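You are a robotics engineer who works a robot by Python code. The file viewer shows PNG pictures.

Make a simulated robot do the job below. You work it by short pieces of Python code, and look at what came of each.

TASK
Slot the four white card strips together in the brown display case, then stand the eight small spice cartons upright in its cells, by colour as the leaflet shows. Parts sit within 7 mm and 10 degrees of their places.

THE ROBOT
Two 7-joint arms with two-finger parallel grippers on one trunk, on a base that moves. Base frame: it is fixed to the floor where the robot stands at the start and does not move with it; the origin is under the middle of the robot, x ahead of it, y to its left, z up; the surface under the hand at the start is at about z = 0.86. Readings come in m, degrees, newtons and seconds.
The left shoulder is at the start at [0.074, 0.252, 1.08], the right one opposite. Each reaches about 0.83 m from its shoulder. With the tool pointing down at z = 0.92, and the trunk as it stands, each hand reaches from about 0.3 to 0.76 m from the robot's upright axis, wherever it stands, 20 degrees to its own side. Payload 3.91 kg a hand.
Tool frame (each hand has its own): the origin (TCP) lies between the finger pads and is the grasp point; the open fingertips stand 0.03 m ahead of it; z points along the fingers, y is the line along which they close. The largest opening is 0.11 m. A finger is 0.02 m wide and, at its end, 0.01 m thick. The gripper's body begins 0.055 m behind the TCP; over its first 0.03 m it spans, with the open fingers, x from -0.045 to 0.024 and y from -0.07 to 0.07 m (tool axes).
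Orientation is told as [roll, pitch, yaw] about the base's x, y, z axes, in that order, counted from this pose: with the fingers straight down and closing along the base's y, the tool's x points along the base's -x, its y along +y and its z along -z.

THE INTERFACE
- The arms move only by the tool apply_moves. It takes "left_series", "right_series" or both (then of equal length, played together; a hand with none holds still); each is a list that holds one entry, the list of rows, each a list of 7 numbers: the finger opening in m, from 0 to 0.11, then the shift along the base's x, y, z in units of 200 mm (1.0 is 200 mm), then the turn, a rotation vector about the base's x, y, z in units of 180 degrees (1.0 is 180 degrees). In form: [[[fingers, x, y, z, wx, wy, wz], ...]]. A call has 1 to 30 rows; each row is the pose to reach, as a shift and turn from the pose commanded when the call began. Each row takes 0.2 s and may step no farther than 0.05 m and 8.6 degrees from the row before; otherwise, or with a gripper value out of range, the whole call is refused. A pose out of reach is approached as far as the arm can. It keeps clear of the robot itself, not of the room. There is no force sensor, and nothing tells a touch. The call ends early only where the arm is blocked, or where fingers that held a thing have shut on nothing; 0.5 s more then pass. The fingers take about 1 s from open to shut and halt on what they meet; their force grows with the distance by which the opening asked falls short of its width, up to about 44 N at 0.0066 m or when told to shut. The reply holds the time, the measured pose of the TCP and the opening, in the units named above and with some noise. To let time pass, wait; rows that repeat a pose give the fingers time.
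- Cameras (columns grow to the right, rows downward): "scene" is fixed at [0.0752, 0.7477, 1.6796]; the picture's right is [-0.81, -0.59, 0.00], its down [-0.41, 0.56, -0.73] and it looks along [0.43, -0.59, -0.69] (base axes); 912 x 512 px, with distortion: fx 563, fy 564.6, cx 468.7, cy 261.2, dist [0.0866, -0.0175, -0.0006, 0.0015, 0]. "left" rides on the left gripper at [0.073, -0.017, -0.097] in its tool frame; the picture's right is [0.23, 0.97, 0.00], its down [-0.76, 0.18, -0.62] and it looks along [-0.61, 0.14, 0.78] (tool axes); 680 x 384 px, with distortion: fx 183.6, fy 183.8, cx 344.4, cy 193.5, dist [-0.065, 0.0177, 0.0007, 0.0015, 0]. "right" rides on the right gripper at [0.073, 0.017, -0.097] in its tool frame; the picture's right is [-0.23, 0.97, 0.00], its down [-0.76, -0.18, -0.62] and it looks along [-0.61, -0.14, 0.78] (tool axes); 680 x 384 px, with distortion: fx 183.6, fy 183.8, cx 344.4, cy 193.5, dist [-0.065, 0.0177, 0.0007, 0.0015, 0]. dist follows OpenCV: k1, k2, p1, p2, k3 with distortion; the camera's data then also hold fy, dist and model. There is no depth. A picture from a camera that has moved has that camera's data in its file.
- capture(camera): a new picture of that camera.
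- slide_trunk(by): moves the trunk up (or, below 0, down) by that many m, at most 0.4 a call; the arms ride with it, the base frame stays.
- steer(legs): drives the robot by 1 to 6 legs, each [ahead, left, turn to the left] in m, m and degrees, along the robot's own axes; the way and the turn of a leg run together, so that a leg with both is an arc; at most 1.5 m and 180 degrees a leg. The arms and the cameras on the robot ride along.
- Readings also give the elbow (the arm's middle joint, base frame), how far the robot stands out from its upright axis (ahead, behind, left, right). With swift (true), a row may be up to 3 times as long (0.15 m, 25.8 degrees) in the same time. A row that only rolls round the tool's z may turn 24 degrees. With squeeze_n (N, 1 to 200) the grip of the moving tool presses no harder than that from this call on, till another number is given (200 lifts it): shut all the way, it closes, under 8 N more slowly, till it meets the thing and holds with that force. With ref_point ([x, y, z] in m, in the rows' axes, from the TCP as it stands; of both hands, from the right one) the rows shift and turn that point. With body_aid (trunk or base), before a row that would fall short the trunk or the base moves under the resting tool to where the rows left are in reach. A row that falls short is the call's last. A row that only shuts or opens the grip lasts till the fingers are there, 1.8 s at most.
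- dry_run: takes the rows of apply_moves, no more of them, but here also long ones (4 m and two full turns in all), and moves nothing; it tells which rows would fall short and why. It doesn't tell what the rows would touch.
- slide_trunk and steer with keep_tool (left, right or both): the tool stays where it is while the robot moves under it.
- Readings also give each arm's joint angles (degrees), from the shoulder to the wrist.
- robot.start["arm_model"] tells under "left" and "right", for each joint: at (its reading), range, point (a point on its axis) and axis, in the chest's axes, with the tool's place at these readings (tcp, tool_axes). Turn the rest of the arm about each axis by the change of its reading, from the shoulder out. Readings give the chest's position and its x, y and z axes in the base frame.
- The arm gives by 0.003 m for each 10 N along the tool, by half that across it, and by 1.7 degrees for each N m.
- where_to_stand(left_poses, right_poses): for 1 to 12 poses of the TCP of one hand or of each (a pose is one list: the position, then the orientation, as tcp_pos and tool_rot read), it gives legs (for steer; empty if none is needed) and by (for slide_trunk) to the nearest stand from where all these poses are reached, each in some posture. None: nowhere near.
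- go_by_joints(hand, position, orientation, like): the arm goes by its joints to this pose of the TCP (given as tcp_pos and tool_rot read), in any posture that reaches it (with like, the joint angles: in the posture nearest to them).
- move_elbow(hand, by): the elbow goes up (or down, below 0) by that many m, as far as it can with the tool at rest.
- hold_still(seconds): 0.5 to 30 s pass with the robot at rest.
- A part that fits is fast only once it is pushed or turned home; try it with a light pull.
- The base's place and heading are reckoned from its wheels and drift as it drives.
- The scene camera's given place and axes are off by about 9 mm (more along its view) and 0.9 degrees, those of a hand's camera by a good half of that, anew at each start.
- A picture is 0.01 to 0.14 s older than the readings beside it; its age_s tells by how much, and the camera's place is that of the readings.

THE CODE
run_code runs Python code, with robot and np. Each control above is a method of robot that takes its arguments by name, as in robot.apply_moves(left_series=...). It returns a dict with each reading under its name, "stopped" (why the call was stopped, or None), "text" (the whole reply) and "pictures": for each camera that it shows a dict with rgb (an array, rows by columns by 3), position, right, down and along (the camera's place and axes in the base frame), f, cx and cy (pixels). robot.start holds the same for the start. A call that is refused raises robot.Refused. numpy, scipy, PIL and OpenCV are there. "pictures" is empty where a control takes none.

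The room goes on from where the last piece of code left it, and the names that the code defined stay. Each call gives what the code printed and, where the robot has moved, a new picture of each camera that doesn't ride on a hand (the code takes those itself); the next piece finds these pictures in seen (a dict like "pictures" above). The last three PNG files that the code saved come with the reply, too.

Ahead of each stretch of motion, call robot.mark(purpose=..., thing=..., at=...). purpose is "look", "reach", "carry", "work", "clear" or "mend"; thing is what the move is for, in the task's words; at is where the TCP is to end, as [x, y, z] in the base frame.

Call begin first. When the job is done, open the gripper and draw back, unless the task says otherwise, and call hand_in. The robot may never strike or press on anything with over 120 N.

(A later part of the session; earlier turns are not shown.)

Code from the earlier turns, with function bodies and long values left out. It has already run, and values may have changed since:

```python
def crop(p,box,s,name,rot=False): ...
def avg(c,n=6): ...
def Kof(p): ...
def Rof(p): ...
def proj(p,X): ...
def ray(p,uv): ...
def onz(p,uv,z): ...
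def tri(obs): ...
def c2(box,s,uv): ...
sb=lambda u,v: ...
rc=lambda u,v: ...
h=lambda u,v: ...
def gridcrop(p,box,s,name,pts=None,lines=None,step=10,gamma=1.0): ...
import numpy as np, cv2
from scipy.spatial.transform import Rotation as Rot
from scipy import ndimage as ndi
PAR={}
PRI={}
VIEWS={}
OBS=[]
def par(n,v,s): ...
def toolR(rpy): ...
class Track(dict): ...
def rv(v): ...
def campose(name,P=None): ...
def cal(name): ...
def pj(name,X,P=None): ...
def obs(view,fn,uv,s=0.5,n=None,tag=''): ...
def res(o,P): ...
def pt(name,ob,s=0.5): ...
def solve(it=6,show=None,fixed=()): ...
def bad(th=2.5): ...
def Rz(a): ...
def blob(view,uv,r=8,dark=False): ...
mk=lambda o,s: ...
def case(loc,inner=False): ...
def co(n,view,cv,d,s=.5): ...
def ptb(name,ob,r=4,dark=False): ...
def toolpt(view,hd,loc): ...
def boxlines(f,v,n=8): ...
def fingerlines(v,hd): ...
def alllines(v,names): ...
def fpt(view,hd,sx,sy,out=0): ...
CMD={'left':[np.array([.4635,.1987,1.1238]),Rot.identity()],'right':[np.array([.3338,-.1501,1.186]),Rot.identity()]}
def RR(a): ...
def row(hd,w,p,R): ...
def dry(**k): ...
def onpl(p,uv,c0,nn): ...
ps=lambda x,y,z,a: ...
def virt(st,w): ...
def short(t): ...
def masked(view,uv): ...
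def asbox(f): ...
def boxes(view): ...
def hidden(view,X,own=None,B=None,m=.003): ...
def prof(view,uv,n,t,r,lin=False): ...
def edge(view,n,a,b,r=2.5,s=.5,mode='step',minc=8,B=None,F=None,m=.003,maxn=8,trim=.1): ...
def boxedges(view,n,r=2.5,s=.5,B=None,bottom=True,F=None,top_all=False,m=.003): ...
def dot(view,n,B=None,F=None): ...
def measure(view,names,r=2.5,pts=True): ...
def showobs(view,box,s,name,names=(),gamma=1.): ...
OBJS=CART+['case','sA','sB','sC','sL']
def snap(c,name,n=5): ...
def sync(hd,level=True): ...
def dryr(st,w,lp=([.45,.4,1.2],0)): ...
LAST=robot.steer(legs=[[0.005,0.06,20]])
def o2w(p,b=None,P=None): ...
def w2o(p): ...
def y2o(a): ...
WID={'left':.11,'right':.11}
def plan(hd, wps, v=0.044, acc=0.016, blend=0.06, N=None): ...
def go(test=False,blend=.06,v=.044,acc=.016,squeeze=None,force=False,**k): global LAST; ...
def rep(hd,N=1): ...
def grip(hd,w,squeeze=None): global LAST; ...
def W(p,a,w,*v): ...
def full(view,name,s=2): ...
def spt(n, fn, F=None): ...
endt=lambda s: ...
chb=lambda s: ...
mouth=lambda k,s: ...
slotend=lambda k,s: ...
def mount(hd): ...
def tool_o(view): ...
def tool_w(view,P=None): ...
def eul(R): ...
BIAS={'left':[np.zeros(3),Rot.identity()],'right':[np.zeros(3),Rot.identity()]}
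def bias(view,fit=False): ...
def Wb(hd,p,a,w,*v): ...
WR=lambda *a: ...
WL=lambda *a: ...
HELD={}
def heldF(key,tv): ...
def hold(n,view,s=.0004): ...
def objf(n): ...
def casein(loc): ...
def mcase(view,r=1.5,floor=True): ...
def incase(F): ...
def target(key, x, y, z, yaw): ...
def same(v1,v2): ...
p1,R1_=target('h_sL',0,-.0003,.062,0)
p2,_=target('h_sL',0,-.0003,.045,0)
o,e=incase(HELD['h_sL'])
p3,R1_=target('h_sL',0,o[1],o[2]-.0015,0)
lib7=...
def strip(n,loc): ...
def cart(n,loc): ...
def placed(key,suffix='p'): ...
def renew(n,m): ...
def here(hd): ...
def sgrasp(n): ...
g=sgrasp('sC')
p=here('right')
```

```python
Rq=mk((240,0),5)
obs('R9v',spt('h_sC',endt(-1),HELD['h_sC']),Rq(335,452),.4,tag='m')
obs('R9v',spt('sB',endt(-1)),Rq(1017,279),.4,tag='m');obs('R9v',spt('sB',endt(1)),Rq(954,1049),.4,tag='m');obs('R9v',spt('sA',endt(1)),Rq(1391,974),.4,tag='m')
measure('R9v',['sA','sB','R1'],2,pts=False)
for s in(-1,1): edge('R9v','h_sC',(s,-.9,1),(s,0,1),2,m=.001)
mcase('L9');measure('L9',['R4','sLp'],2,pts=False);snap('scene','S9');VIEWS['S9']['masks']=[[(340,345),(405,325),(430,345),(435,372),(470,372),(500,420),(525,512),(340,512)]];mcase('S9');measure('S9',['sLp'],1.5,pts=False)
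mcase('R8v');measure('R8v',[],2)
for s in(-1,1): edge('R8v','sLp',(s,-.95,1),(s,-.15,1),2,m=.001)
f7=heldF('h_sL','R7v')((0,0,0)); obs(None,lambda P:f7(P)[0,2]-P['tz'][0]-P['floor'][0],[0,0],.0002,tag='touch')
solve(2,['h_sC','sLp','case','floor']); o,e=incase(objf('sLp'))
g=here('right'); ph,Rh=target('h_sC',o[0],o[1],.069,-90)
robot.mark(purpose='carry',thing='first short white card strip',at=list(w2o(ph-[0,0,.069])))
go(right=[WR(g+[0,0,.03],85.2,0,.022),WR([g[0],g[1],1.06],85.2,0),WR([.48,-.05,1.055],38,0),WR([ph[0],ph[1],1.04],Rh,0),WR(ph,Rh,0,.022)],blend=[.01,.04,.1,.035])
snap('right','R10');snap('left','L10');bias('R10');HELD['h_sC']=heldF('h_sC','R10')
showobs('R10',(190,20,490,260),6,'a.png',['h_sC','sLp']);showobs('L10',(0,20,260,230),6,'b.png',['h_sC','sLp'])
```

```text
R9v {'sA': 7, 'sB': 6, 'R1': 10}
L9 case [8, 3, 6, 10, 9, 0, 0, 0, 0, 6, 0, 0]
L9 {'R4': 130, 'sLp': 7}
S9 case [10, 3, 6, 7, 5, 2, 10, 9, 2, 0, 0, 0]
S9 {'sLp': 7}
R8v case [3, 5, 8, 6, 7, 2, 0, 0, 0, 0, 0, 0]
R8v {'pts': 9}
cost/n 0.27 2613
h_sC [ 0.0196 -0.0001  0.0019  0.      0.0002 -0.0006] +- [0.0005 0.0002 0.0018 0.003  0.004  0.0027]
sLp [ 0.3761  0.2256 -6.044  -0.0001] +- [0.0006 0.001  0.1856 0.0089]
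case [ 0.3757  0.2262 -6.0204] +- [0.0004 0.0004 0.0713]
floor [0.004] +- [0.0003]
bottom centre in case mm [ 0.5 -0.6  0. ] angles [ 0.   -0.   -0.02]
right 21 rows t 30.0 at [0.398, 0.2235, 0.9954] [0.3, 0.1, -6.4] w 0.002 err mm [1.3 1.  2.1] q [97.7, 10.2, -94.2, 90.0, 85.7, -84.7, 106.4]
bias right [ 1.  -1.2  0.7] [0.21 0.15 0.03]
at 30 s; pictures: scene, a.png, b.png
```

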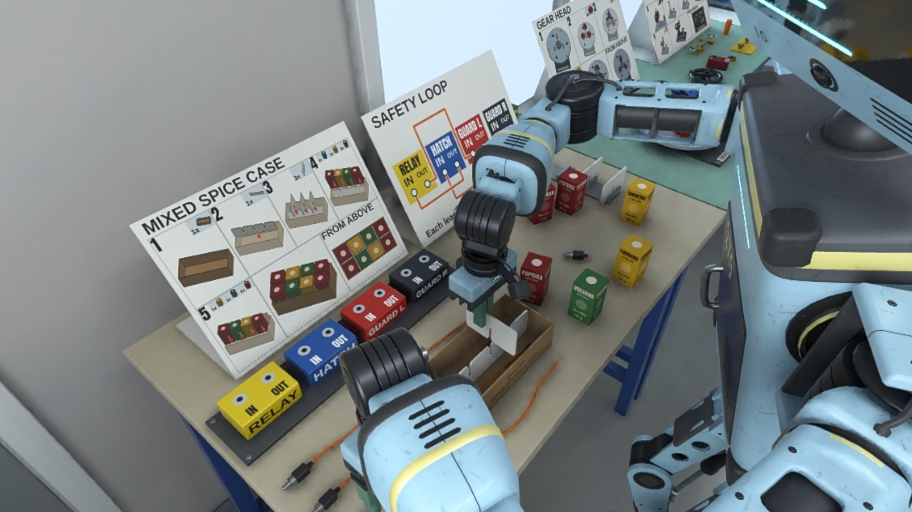

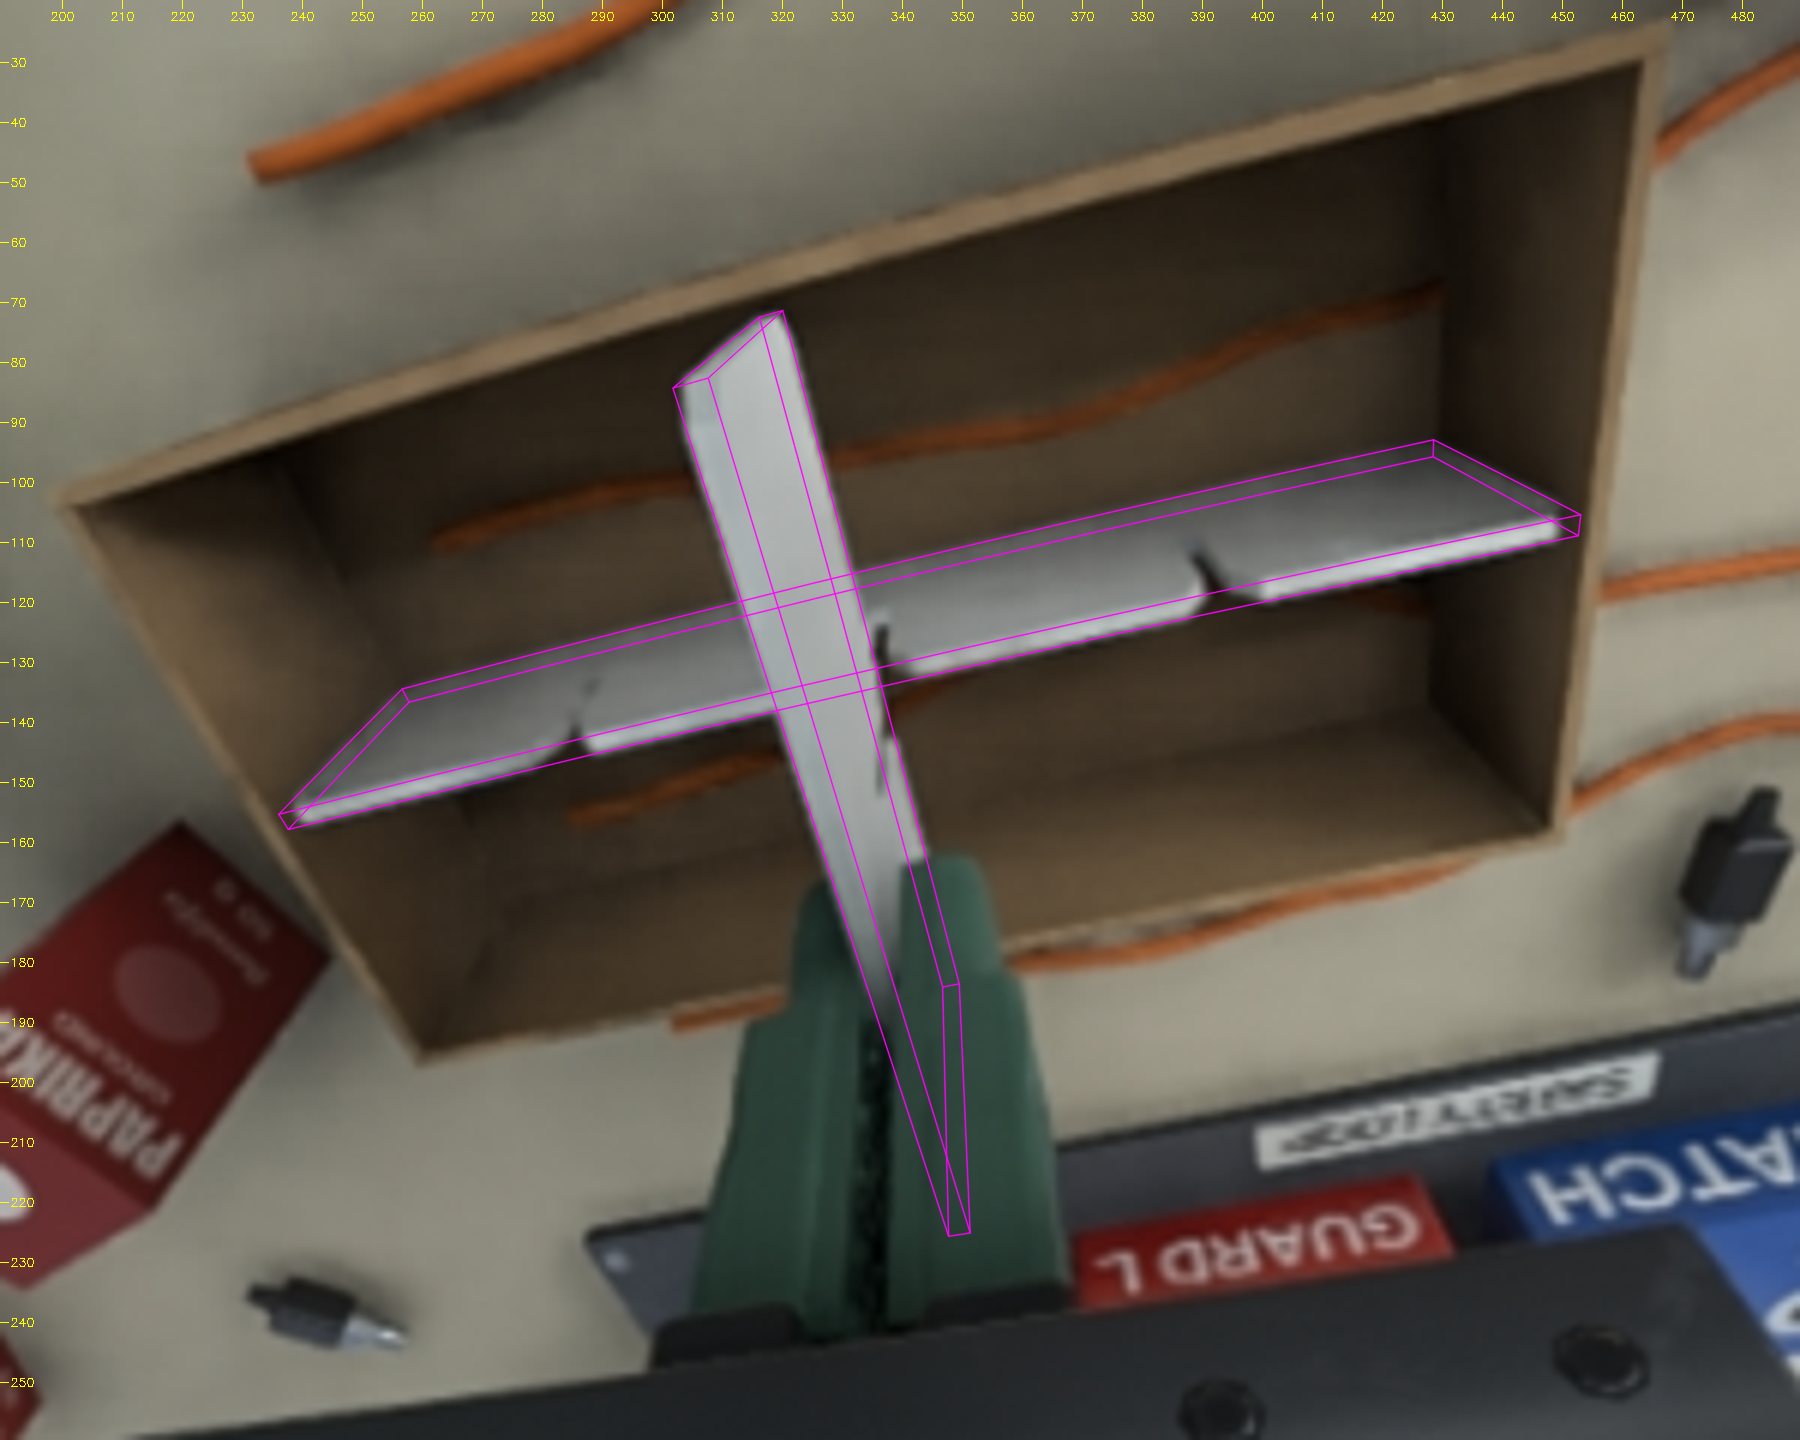

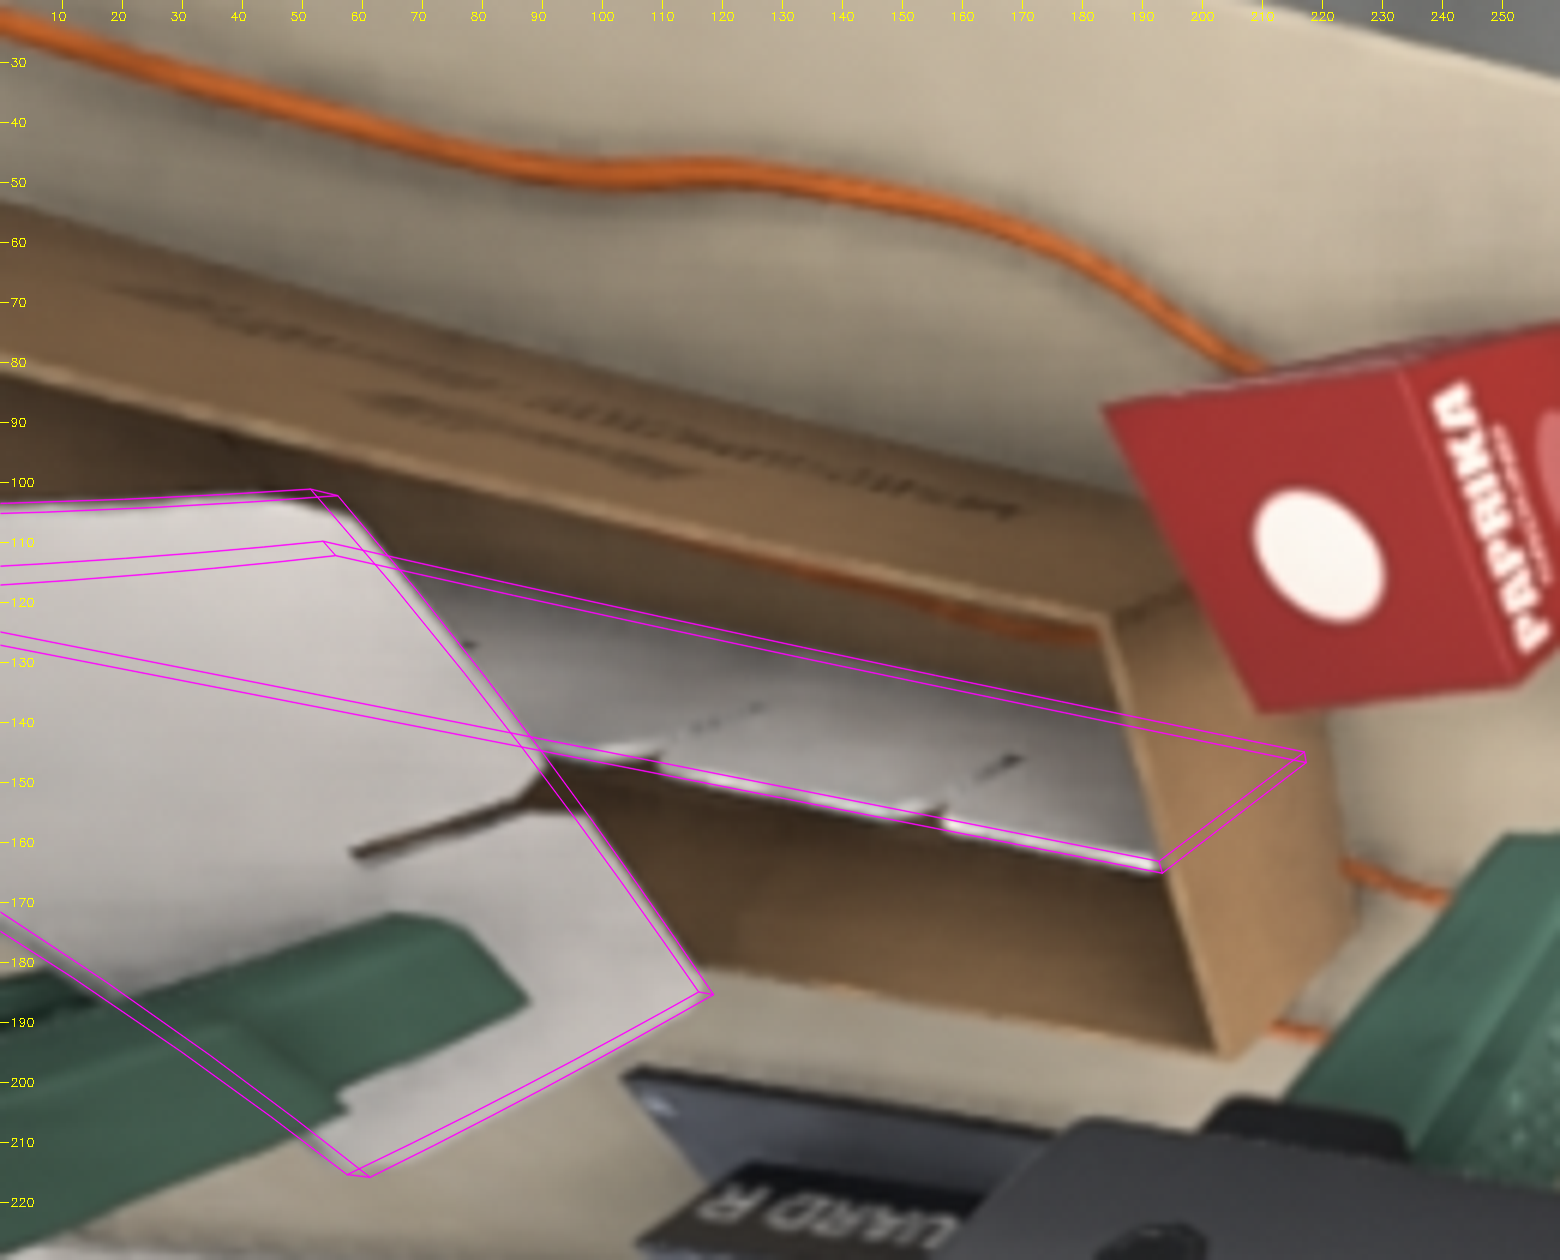

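```python
def along(view,n,fn,sign,r=2):
    # bright top face ends here; bright side lies toward sign * local y
    f=spt(n,fn); X=f(PAR)
    if hidden(view,X,n,m=.001)[0]: return 0
    uv=pj(view,X)[0]; F=objf(n); d=(F((0,1,1))(PAR)-F((0,0,1))(PAR)); t=pj(view,X+d*1e-3)[0]-uv; t*=sign/np.linalg.norm(t)
    ss,v=prof(view,uv,t,np.array([-t[1],t[0]])*.5,r+2); g=ndi.gaussian_filter1d(v.mean(1),2,order=1)*4; j=np.argmax(np.where(abs(ss)<=r,g,0))
    if g[j]<10 or g[j]<g[j-1] or g[j]<g[j+1]: return 0
    s=ss[j]+.125*(g[j-1]-g[j+1])/(g[j-1]-2*g[j]+g[j+1]); obs(view,f,uv+t*s,.5,t[None],tag='e_'+n); return round(float(s*sign),2)
def mslots(view,n='sLp'):
    print([along(view,n,endt(s),-s) for s in(-1,1)]+[along(view,n,mouth(k,s),s) for k in(-1,0,1) for s in(-1,1)])
def mheld(view,key):
    OBS[:]=[o for o in OBS if not(o['view']==view and o['tag']=='e_'+key)]
    k=boxedges(view,key,2,m=.001)
    if VIEWS[view]['cam']=='right' and key[2]=='s': k+=edge(view,key,(1,-.9,1),(1,0,1),2,m=.001)
    print(view,key,k)
mcase('R10');mcase('L10');measure('R10',['sLp','R3','R4'],2);measure('L10',['sLp','R4'],2,pts=False);mslots('R10');mheld('R10','h_sC');mheld('L10','h_sC')
solve(2,['h_sC','sLp','case','v_R10','v_L10','cam_right','sch','sdim']); o,e=incase(objf('sLp')); incase(HELD['h_sC']); bias('R10',True)
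showobs('R10',(220,60,470,200),7,'a.png');showobs('L10',(0,80,220,230),7,'b.png',['h_sC'])
```

```text
R10 case [11, 12, 4, 3, 5, 11, 6, 3, 6, 8, 3]
L10 case [8, 0, 6, 4, 3, 0, 0, 0, 0, 6, 2, 0]
R10 {'sLp': 7, 'R3': 125, 'R4': 5, 'pts': 0}
L10 {'sLp': 4, 'R4': 130}
[0.13, -0.18, 0.99, -0.35, 0, -0.49, 1.56, -0.77]
R10 h_sC 14
L10 h_sC 13
cost/n 0.27 2823
h_sC [ 0.0197 -0.0001  0.0018 -0.0005  0.0002 -0.0005] +- [0.0003 0.0002 0.0018 0.0025 0.0036 0.0025]
sLp [ 0.3762  0.2261 -6.1266  0.0002] +- [0.0006 0.0004 0.1297 0.0088]
case [ 0.3756  0.2261 -6.0057] +- [0.0004 0.0003 0.0646]
v_R10 [ 0.0003  0.0003 -0.0004 -0.0001  0.0007  0.0008] +- [0.0003 0.0003 0.0002 0.0009 0.0008 0.0007]
v_L10 [ 0.0002  0.      0.     -0.0002  0.0001  0.0001] +- [0.0003 0.0003 0.0003 0.0009 0.0008 0.0008]
cam_right [ 0.0025 -0.0057 -0.0072 -0.0058  0.006  -0.0009] +- [0.0002 0.0011 0.0014 0.0009 0.0006 0.0006]
sch [0.003  0.0549 0.0056 0.0051] +- [0.0002 0.0002 0.0001 0.0003]
sdim [0.003  0.1055 0.2148 0.0628 0.0046] +- [0.0001 0.0003 0.0005 0.0002 0.0003]
bottom centre in case mm [0.7 0.1 0. ] angles [ 0.    0.01 -0.12]
bottom centre in case mm [ 1.3  0.  70.1] angles [ -0.16   0.38 -90.01]
bias right [ 1.2 -0.9  1.2] [0.27 0.12 0.01]
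at 30 s; pictures: a.png, b.png
```

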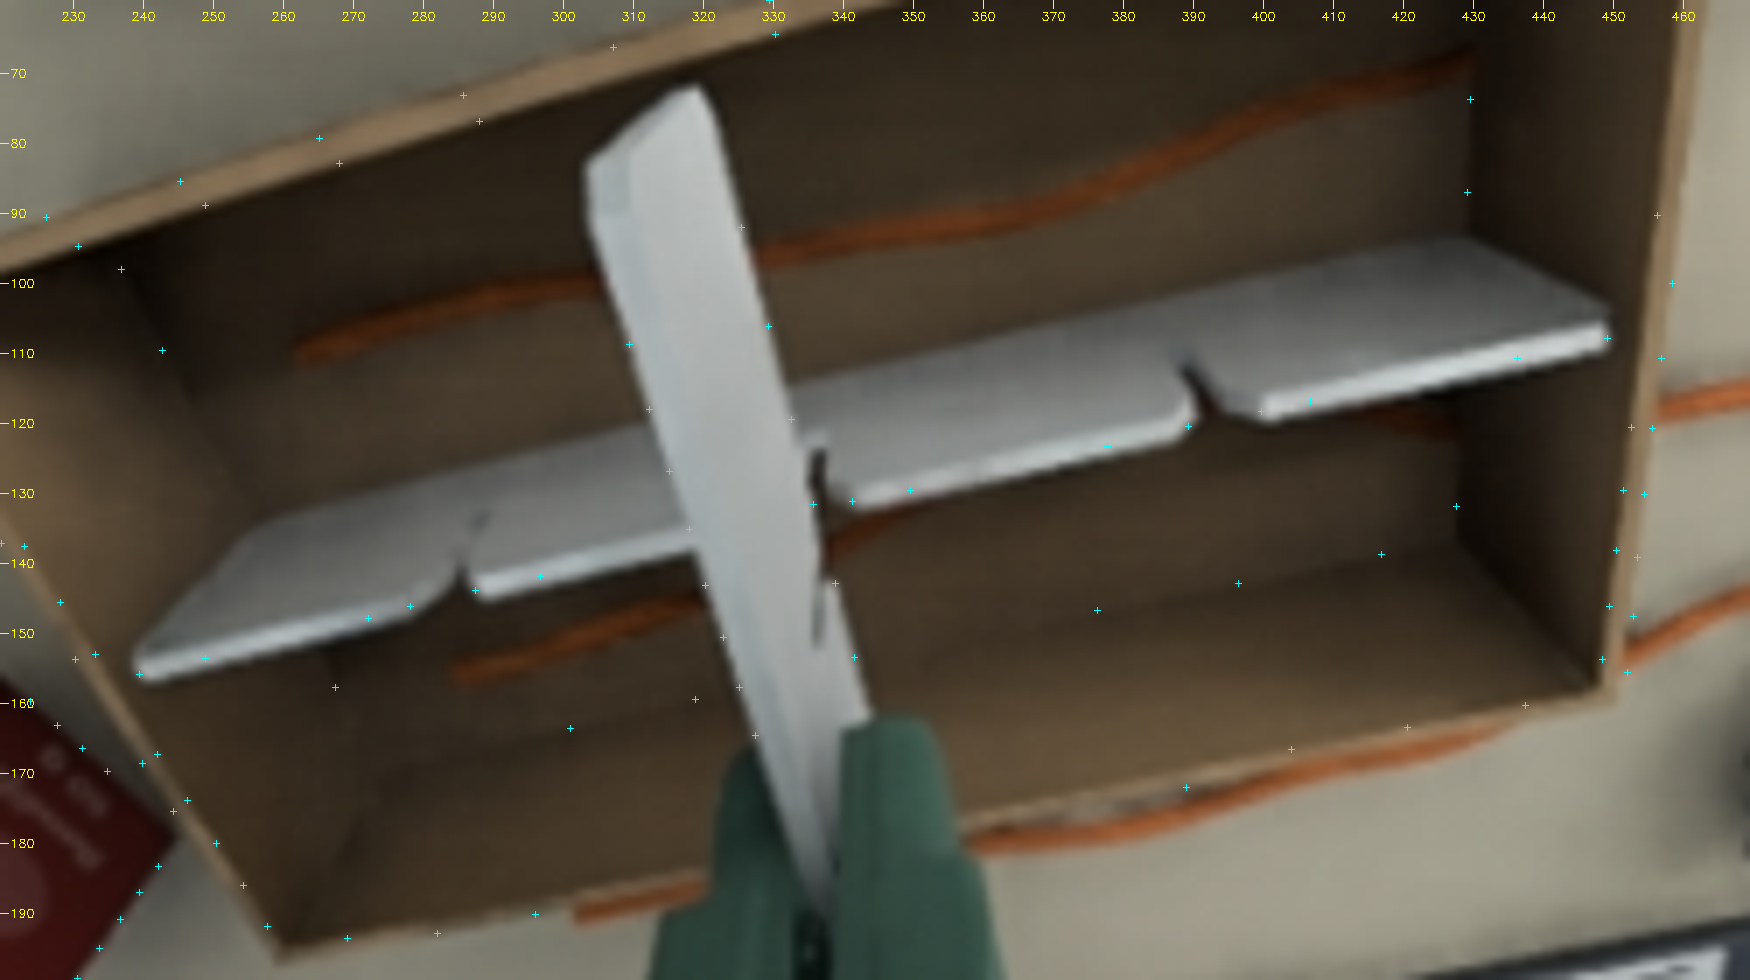

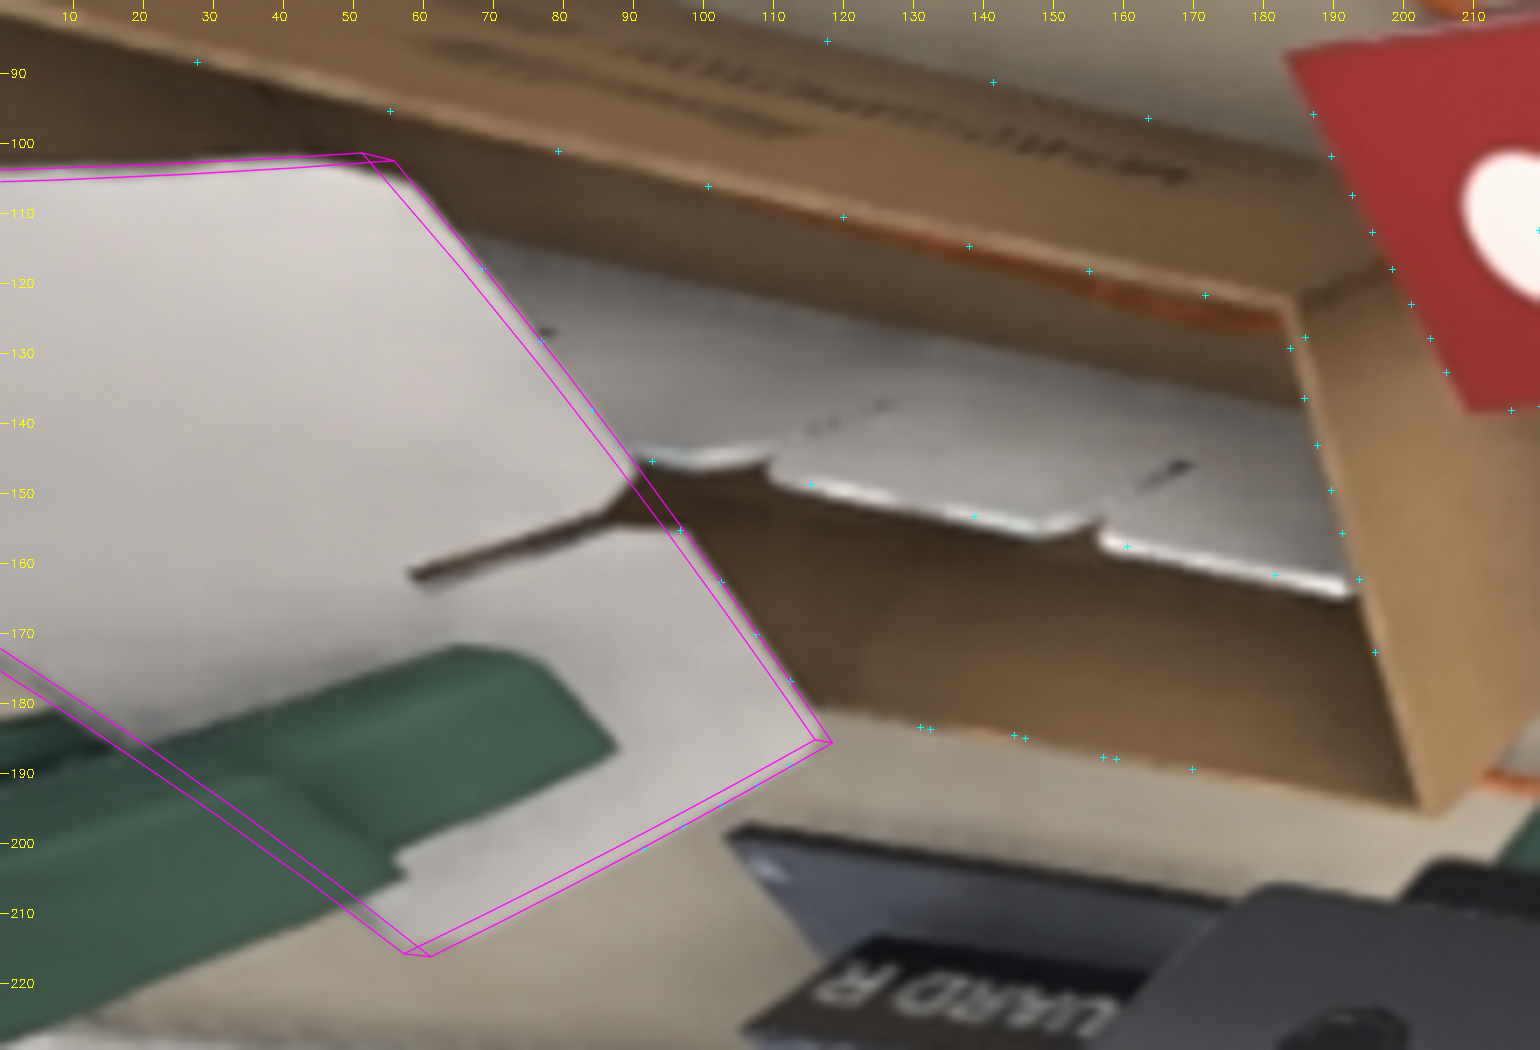

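```python
tg=lambda z:target('h_sC',.00035,.0001,z,-90.1)
go(right=[WR(*tg(.062),0,.006),WR(*tg(.05),0,.008),WR(*tg(.019),0,.009)],acc=.006,blend=.002)
snap('right','R11');snap('left','L11');HELD['h_sC']=heldF('h_sC','R11')
print(tool_o('R11')[0]-CMD['right'][0]-BIAS['right'][0]); incase(HELD['h_sC'])
showobs('R11',(150,0,530,260),5,'a.png',['h_sC','sLp','case']);showobs('L11',(0,40,260,210),6,'b.png',['h_sC','sLp'])
```

```text
right 8 rows t 31.9 at [0.3962, 0.2237, 0.9427] [0.0, -0.2, -6.5] w 0.002 err mm [0.7 0.6 0.4] q [93.9, 9.2, -98.0, 87.9, 81.9, -80.6, 106.2]
[-0.0011  0.0006  0.0005]
bottom centre in case mm [-0.6  0.5 19.4] angles [  0.16  -0.   -90.02]
at 32 s; pictures: scene, a.png, b.png
```

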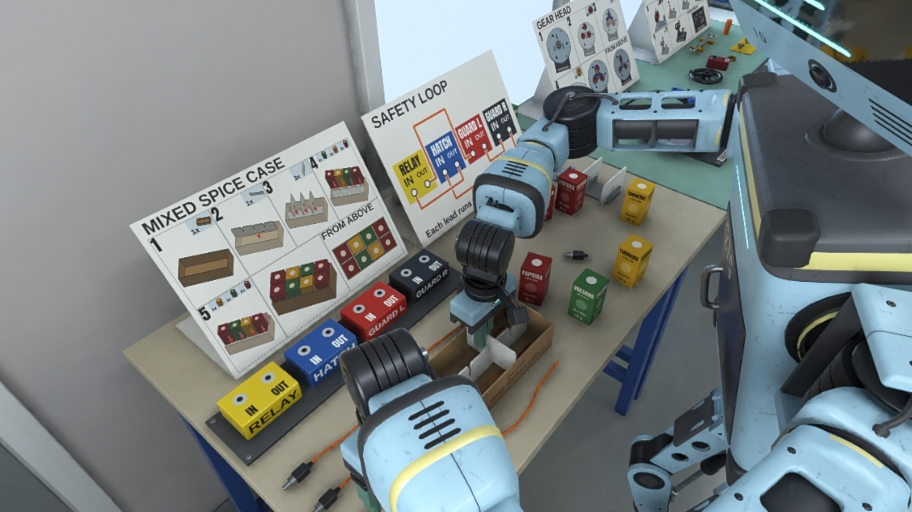

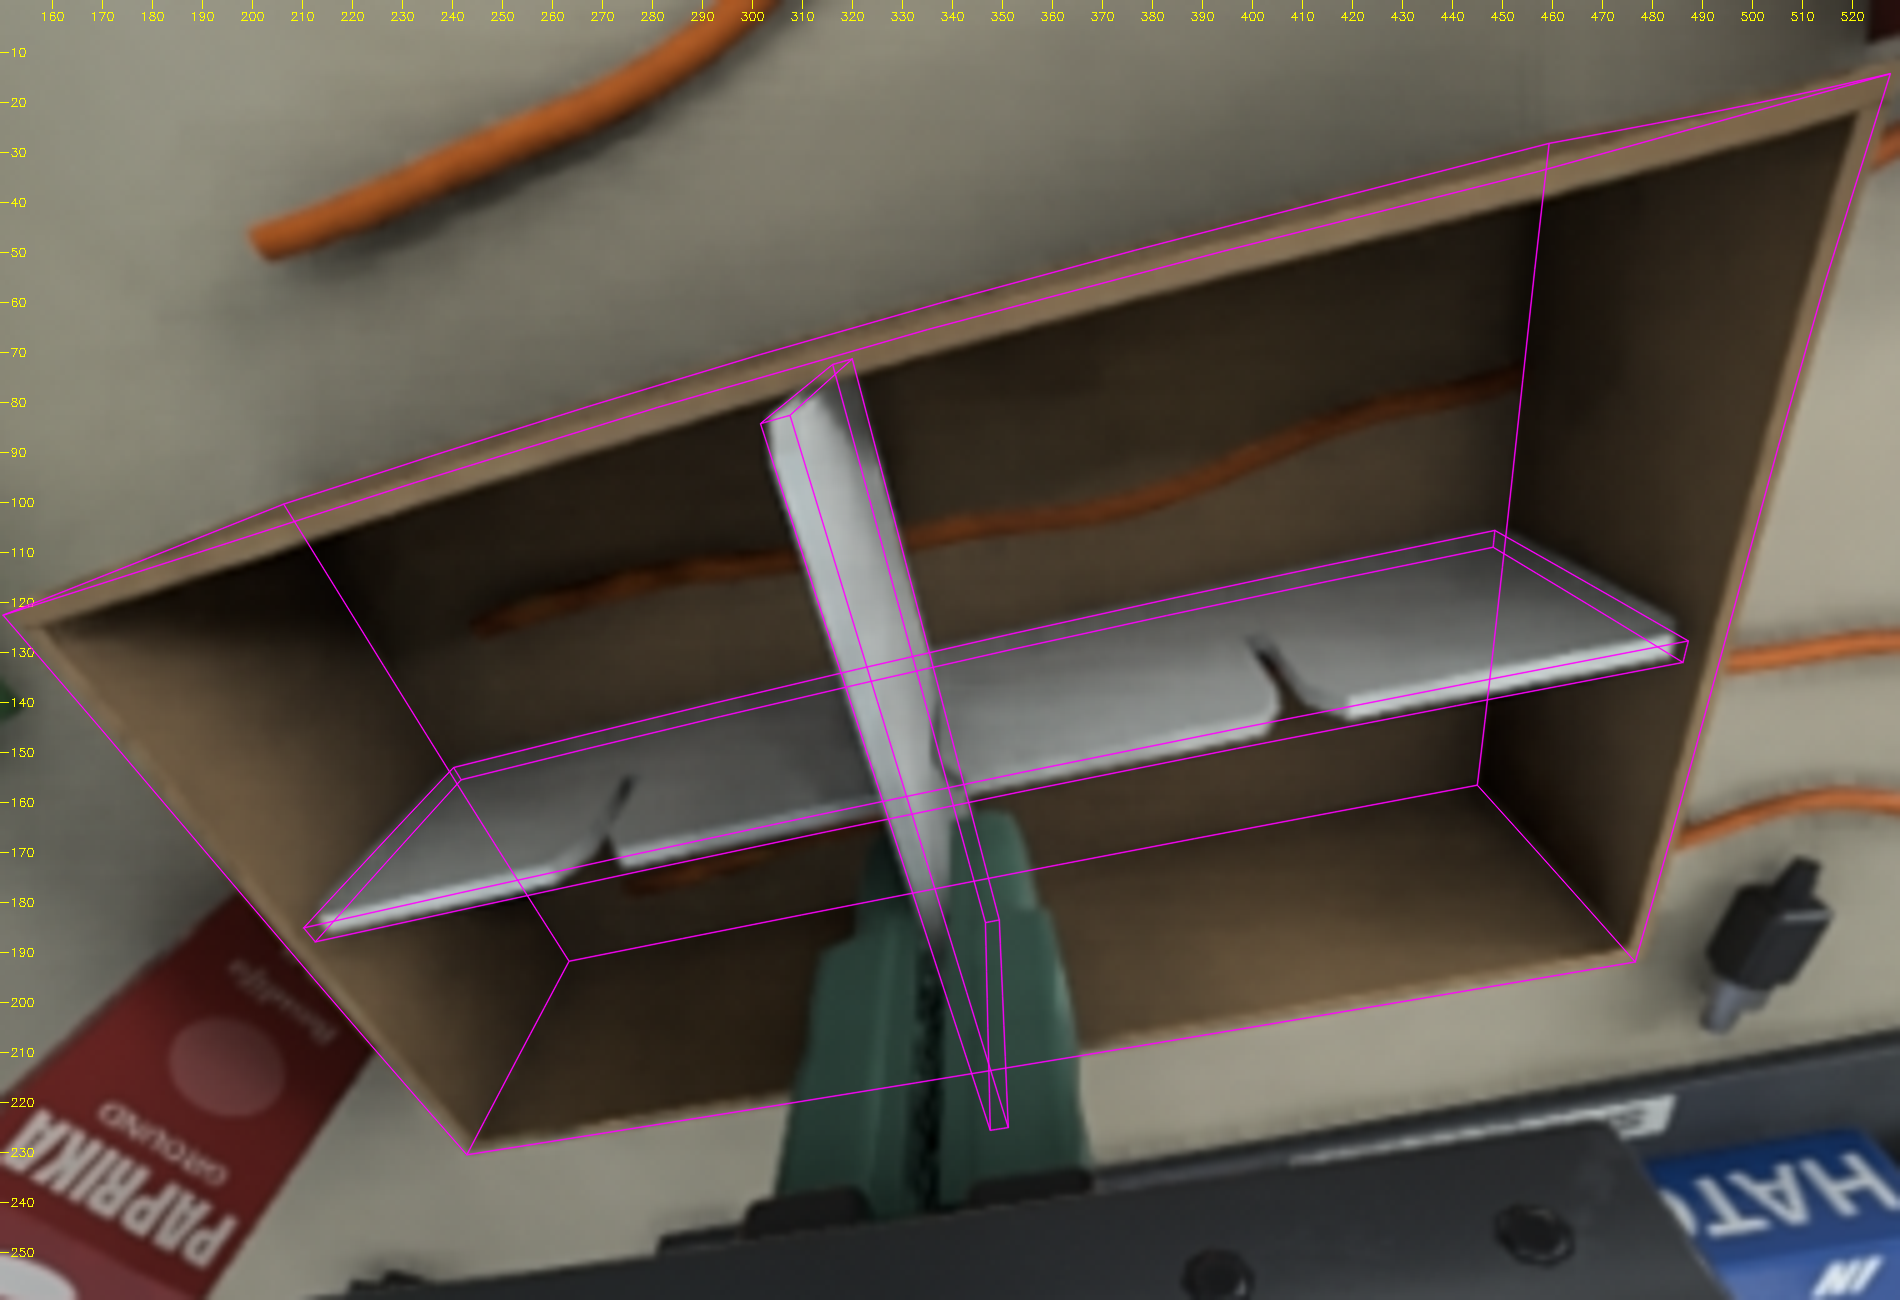

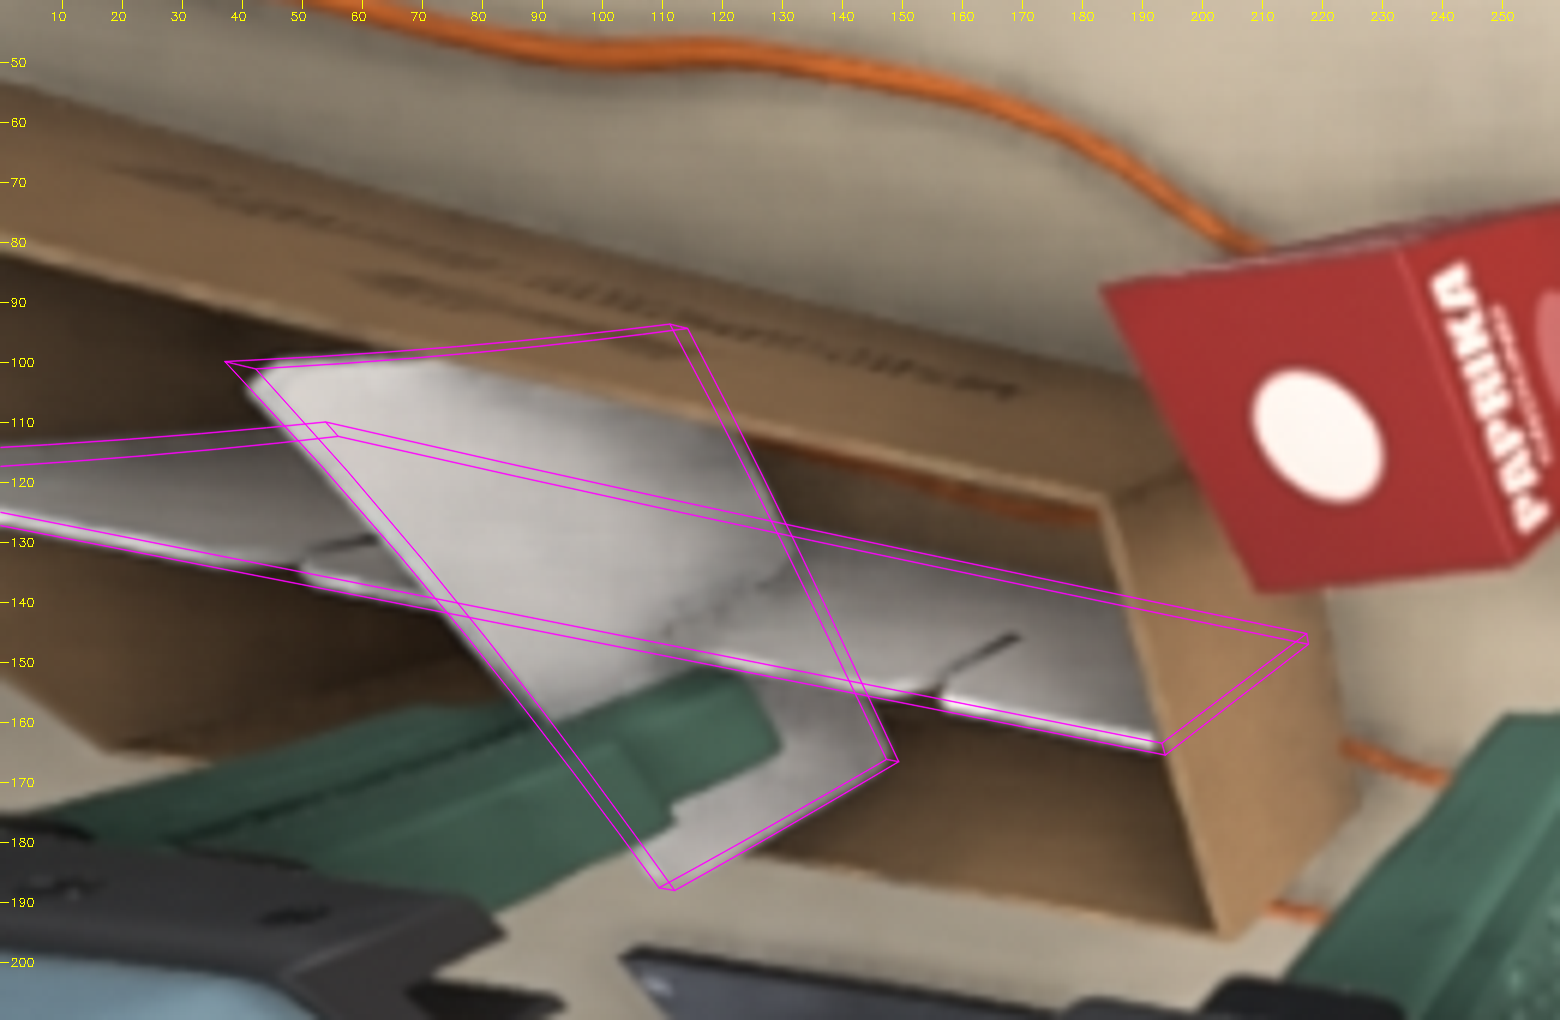

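```python
tg=lambda z:target('h_sC',.0008,-.0001,z,-90.1)
robot.mark(purpose='work',thing='first short white card strip',at=list(w2o(tg(0)[0])))
go(right=[WR(*tg(-.0025),0,.01)],acc=.008)
snap('right','R12');snap('left','L12');HELD['h_sC']=heldF('h_sC','R12')
print(tool_o('R12')[0]-CMD['right'][0]-BIAS['right'][0]); incase(HELD['h_sC'])
showobs('R12',(120,0,560,260),4,'a.png',['h_sC','sLp','case']);gridcrop(VIEWS['L12'],(0,40,260,210),6,'b.png')
```

```text
right 4 rows t 33.0 at [0.3967, 0.222, 0.9245] [0.0, -0.1, -6.5] w 0.002 err mm [ 0.7 -0.8  3.7] q [91.9, 8.8, -98.8, 86.4, 80.3, -79.2, 105.5]
[-0.0006  0.0005  0.002 ]
bottom centre in case mm [ 0.2  0.2 -0.5] angles [ -0.02  -0.   -89.93]
at 33 s; pictures: scene, a.png, b.png
```

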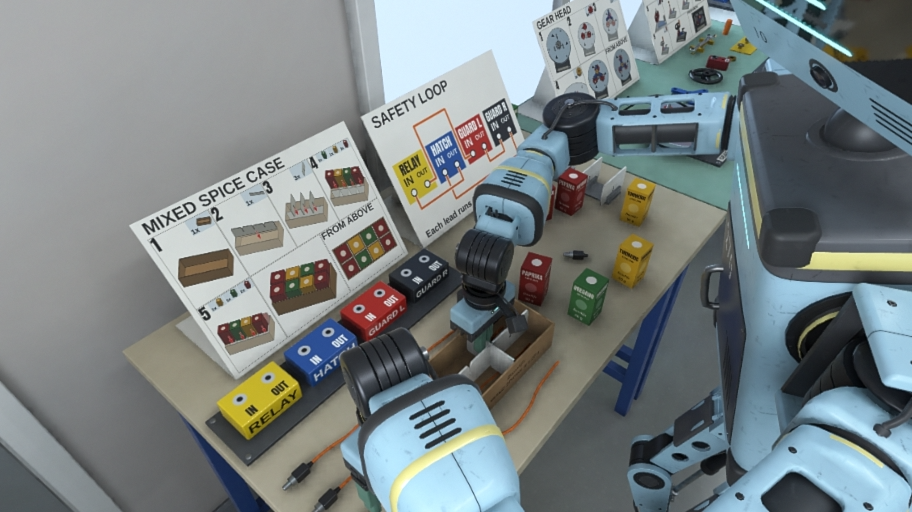

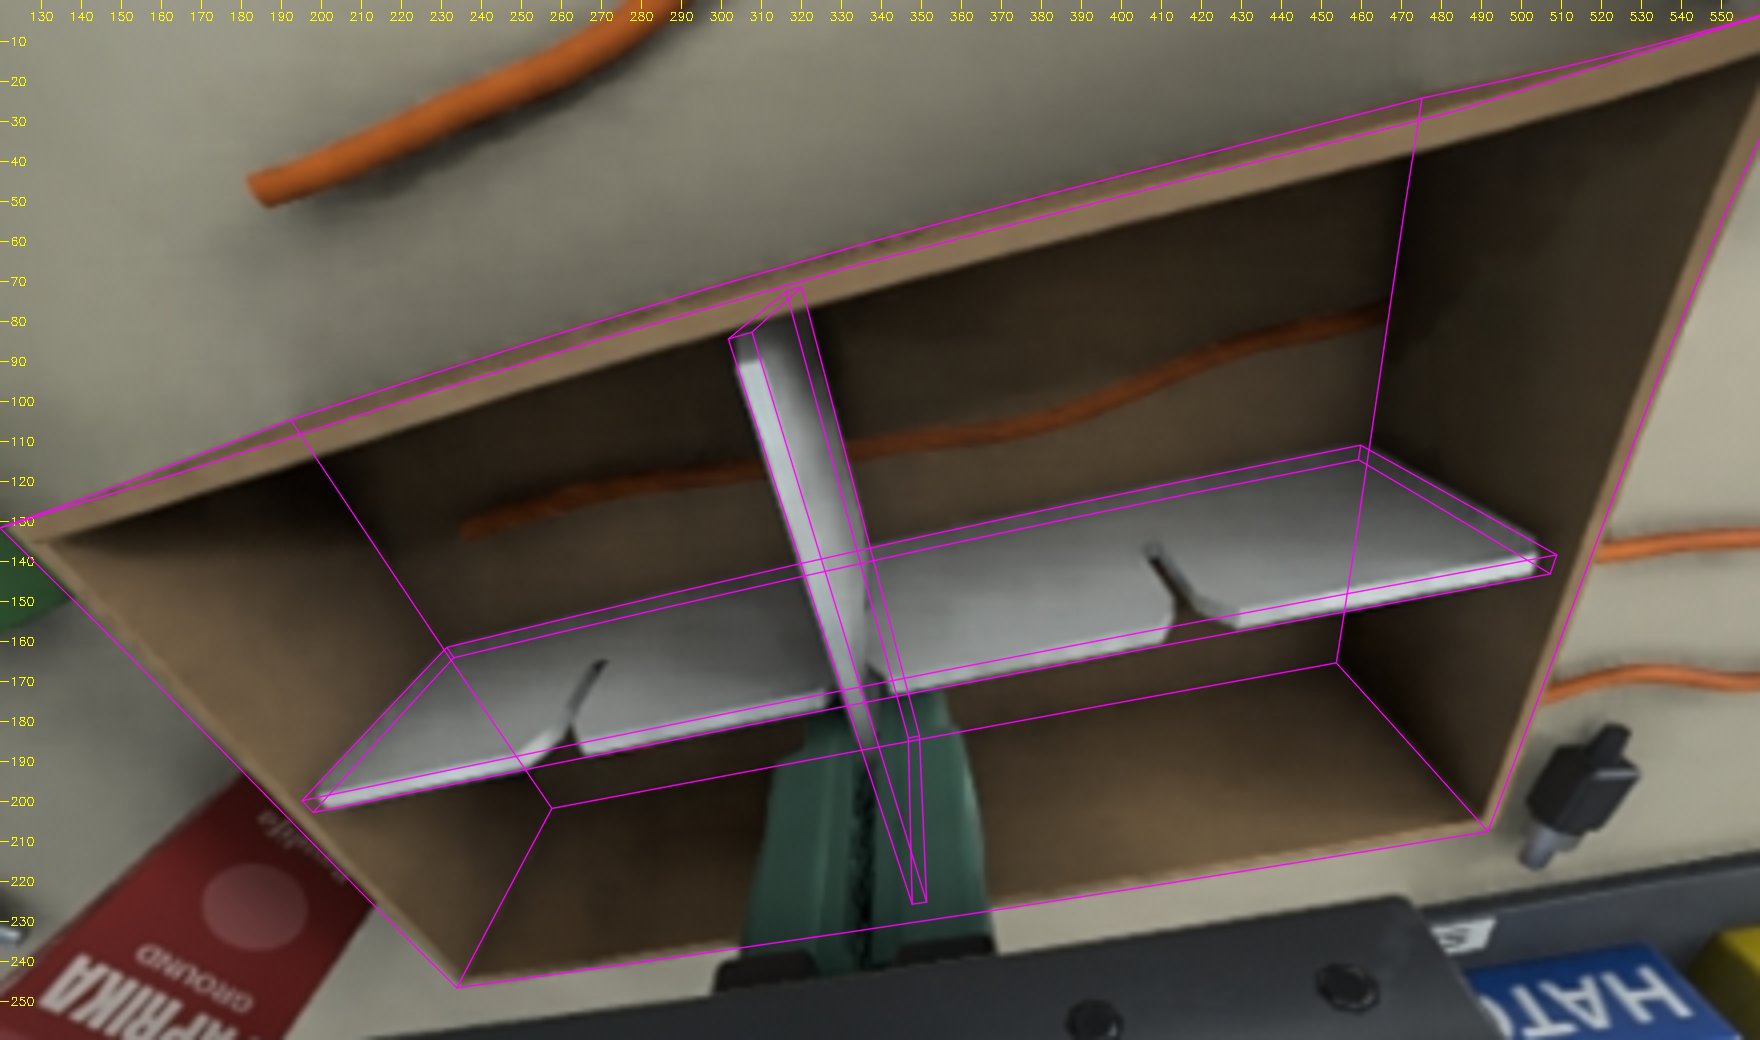

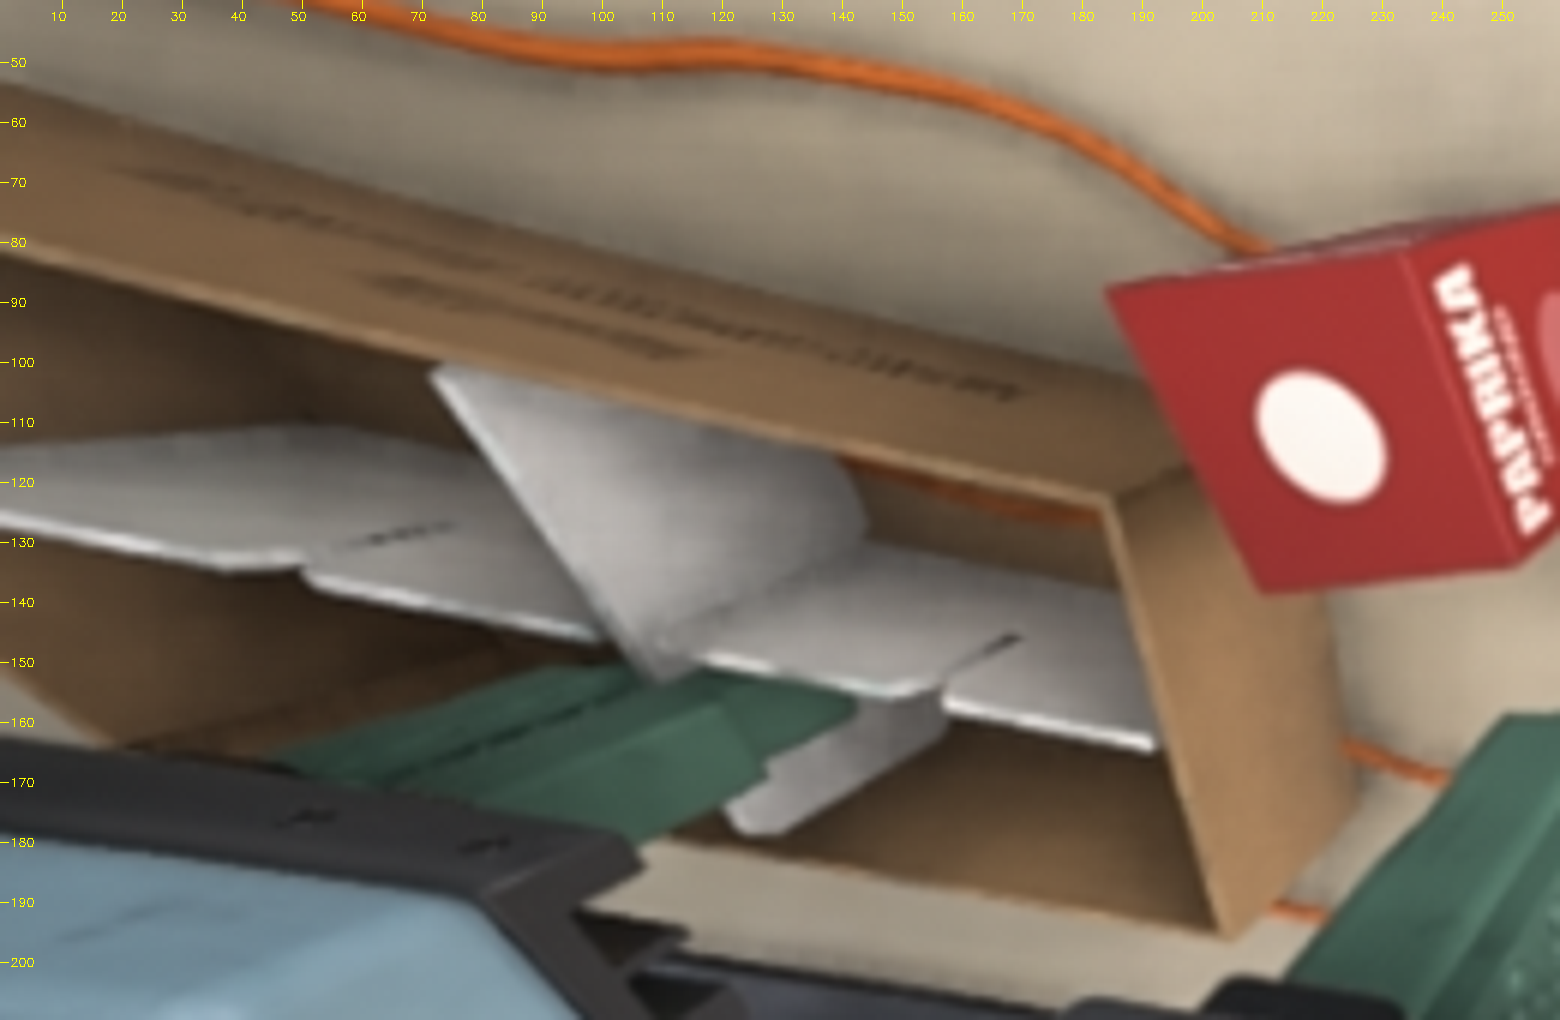

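```python
def rows(hd,L):
    global LAST
    LAST=robot.apply_moves(**{hd+'_series':[[row(hd,q[2],q[0],q[1]) for q in L]]}); q=L[-1]; CMD[hd]=[q[0],q[1]]; WID[hd]=q[2]; rep(hd,len(L))
    if LAST['stopped']: print(LAST['text']); raise RuntimeError(LAST['stopped'])
rows('right',[WR(*tg(z),0) for z in(-.0055,-.0055,-.001,.003)])
snap('right','R13');snap('left','L13');HELD['h_sC']=heldF('h_sC','R13')
print(tool_o('R13')[0]-CMD['right'][0]-BIAS['right'][0]); incase(HELD['h_sC'])
showobs('R13',(120,0,560,260),4,'a.png',['h_sC','sLp','case']);gridcrop(VIEWS['L13'],(0,40,260,210),6,'b.png')
```

```text
right 4 rows t 34.2 at [0.3953, 0.224, 0.9272] [0.0, -0.2, -6.5] w 0.002 err mm [-0.7  1.2  0.9] q [92.2, 8.9, -98.5, 86.8, 80.3, -79.6, 105.8]
[-0.001   0.0008 -0.0014]
bottom centre in case mm [-0.   0.5  1.5] angles [  0.19   0.02 -90.01]
at 34 s; pictures: scene, a.png, b.png
```

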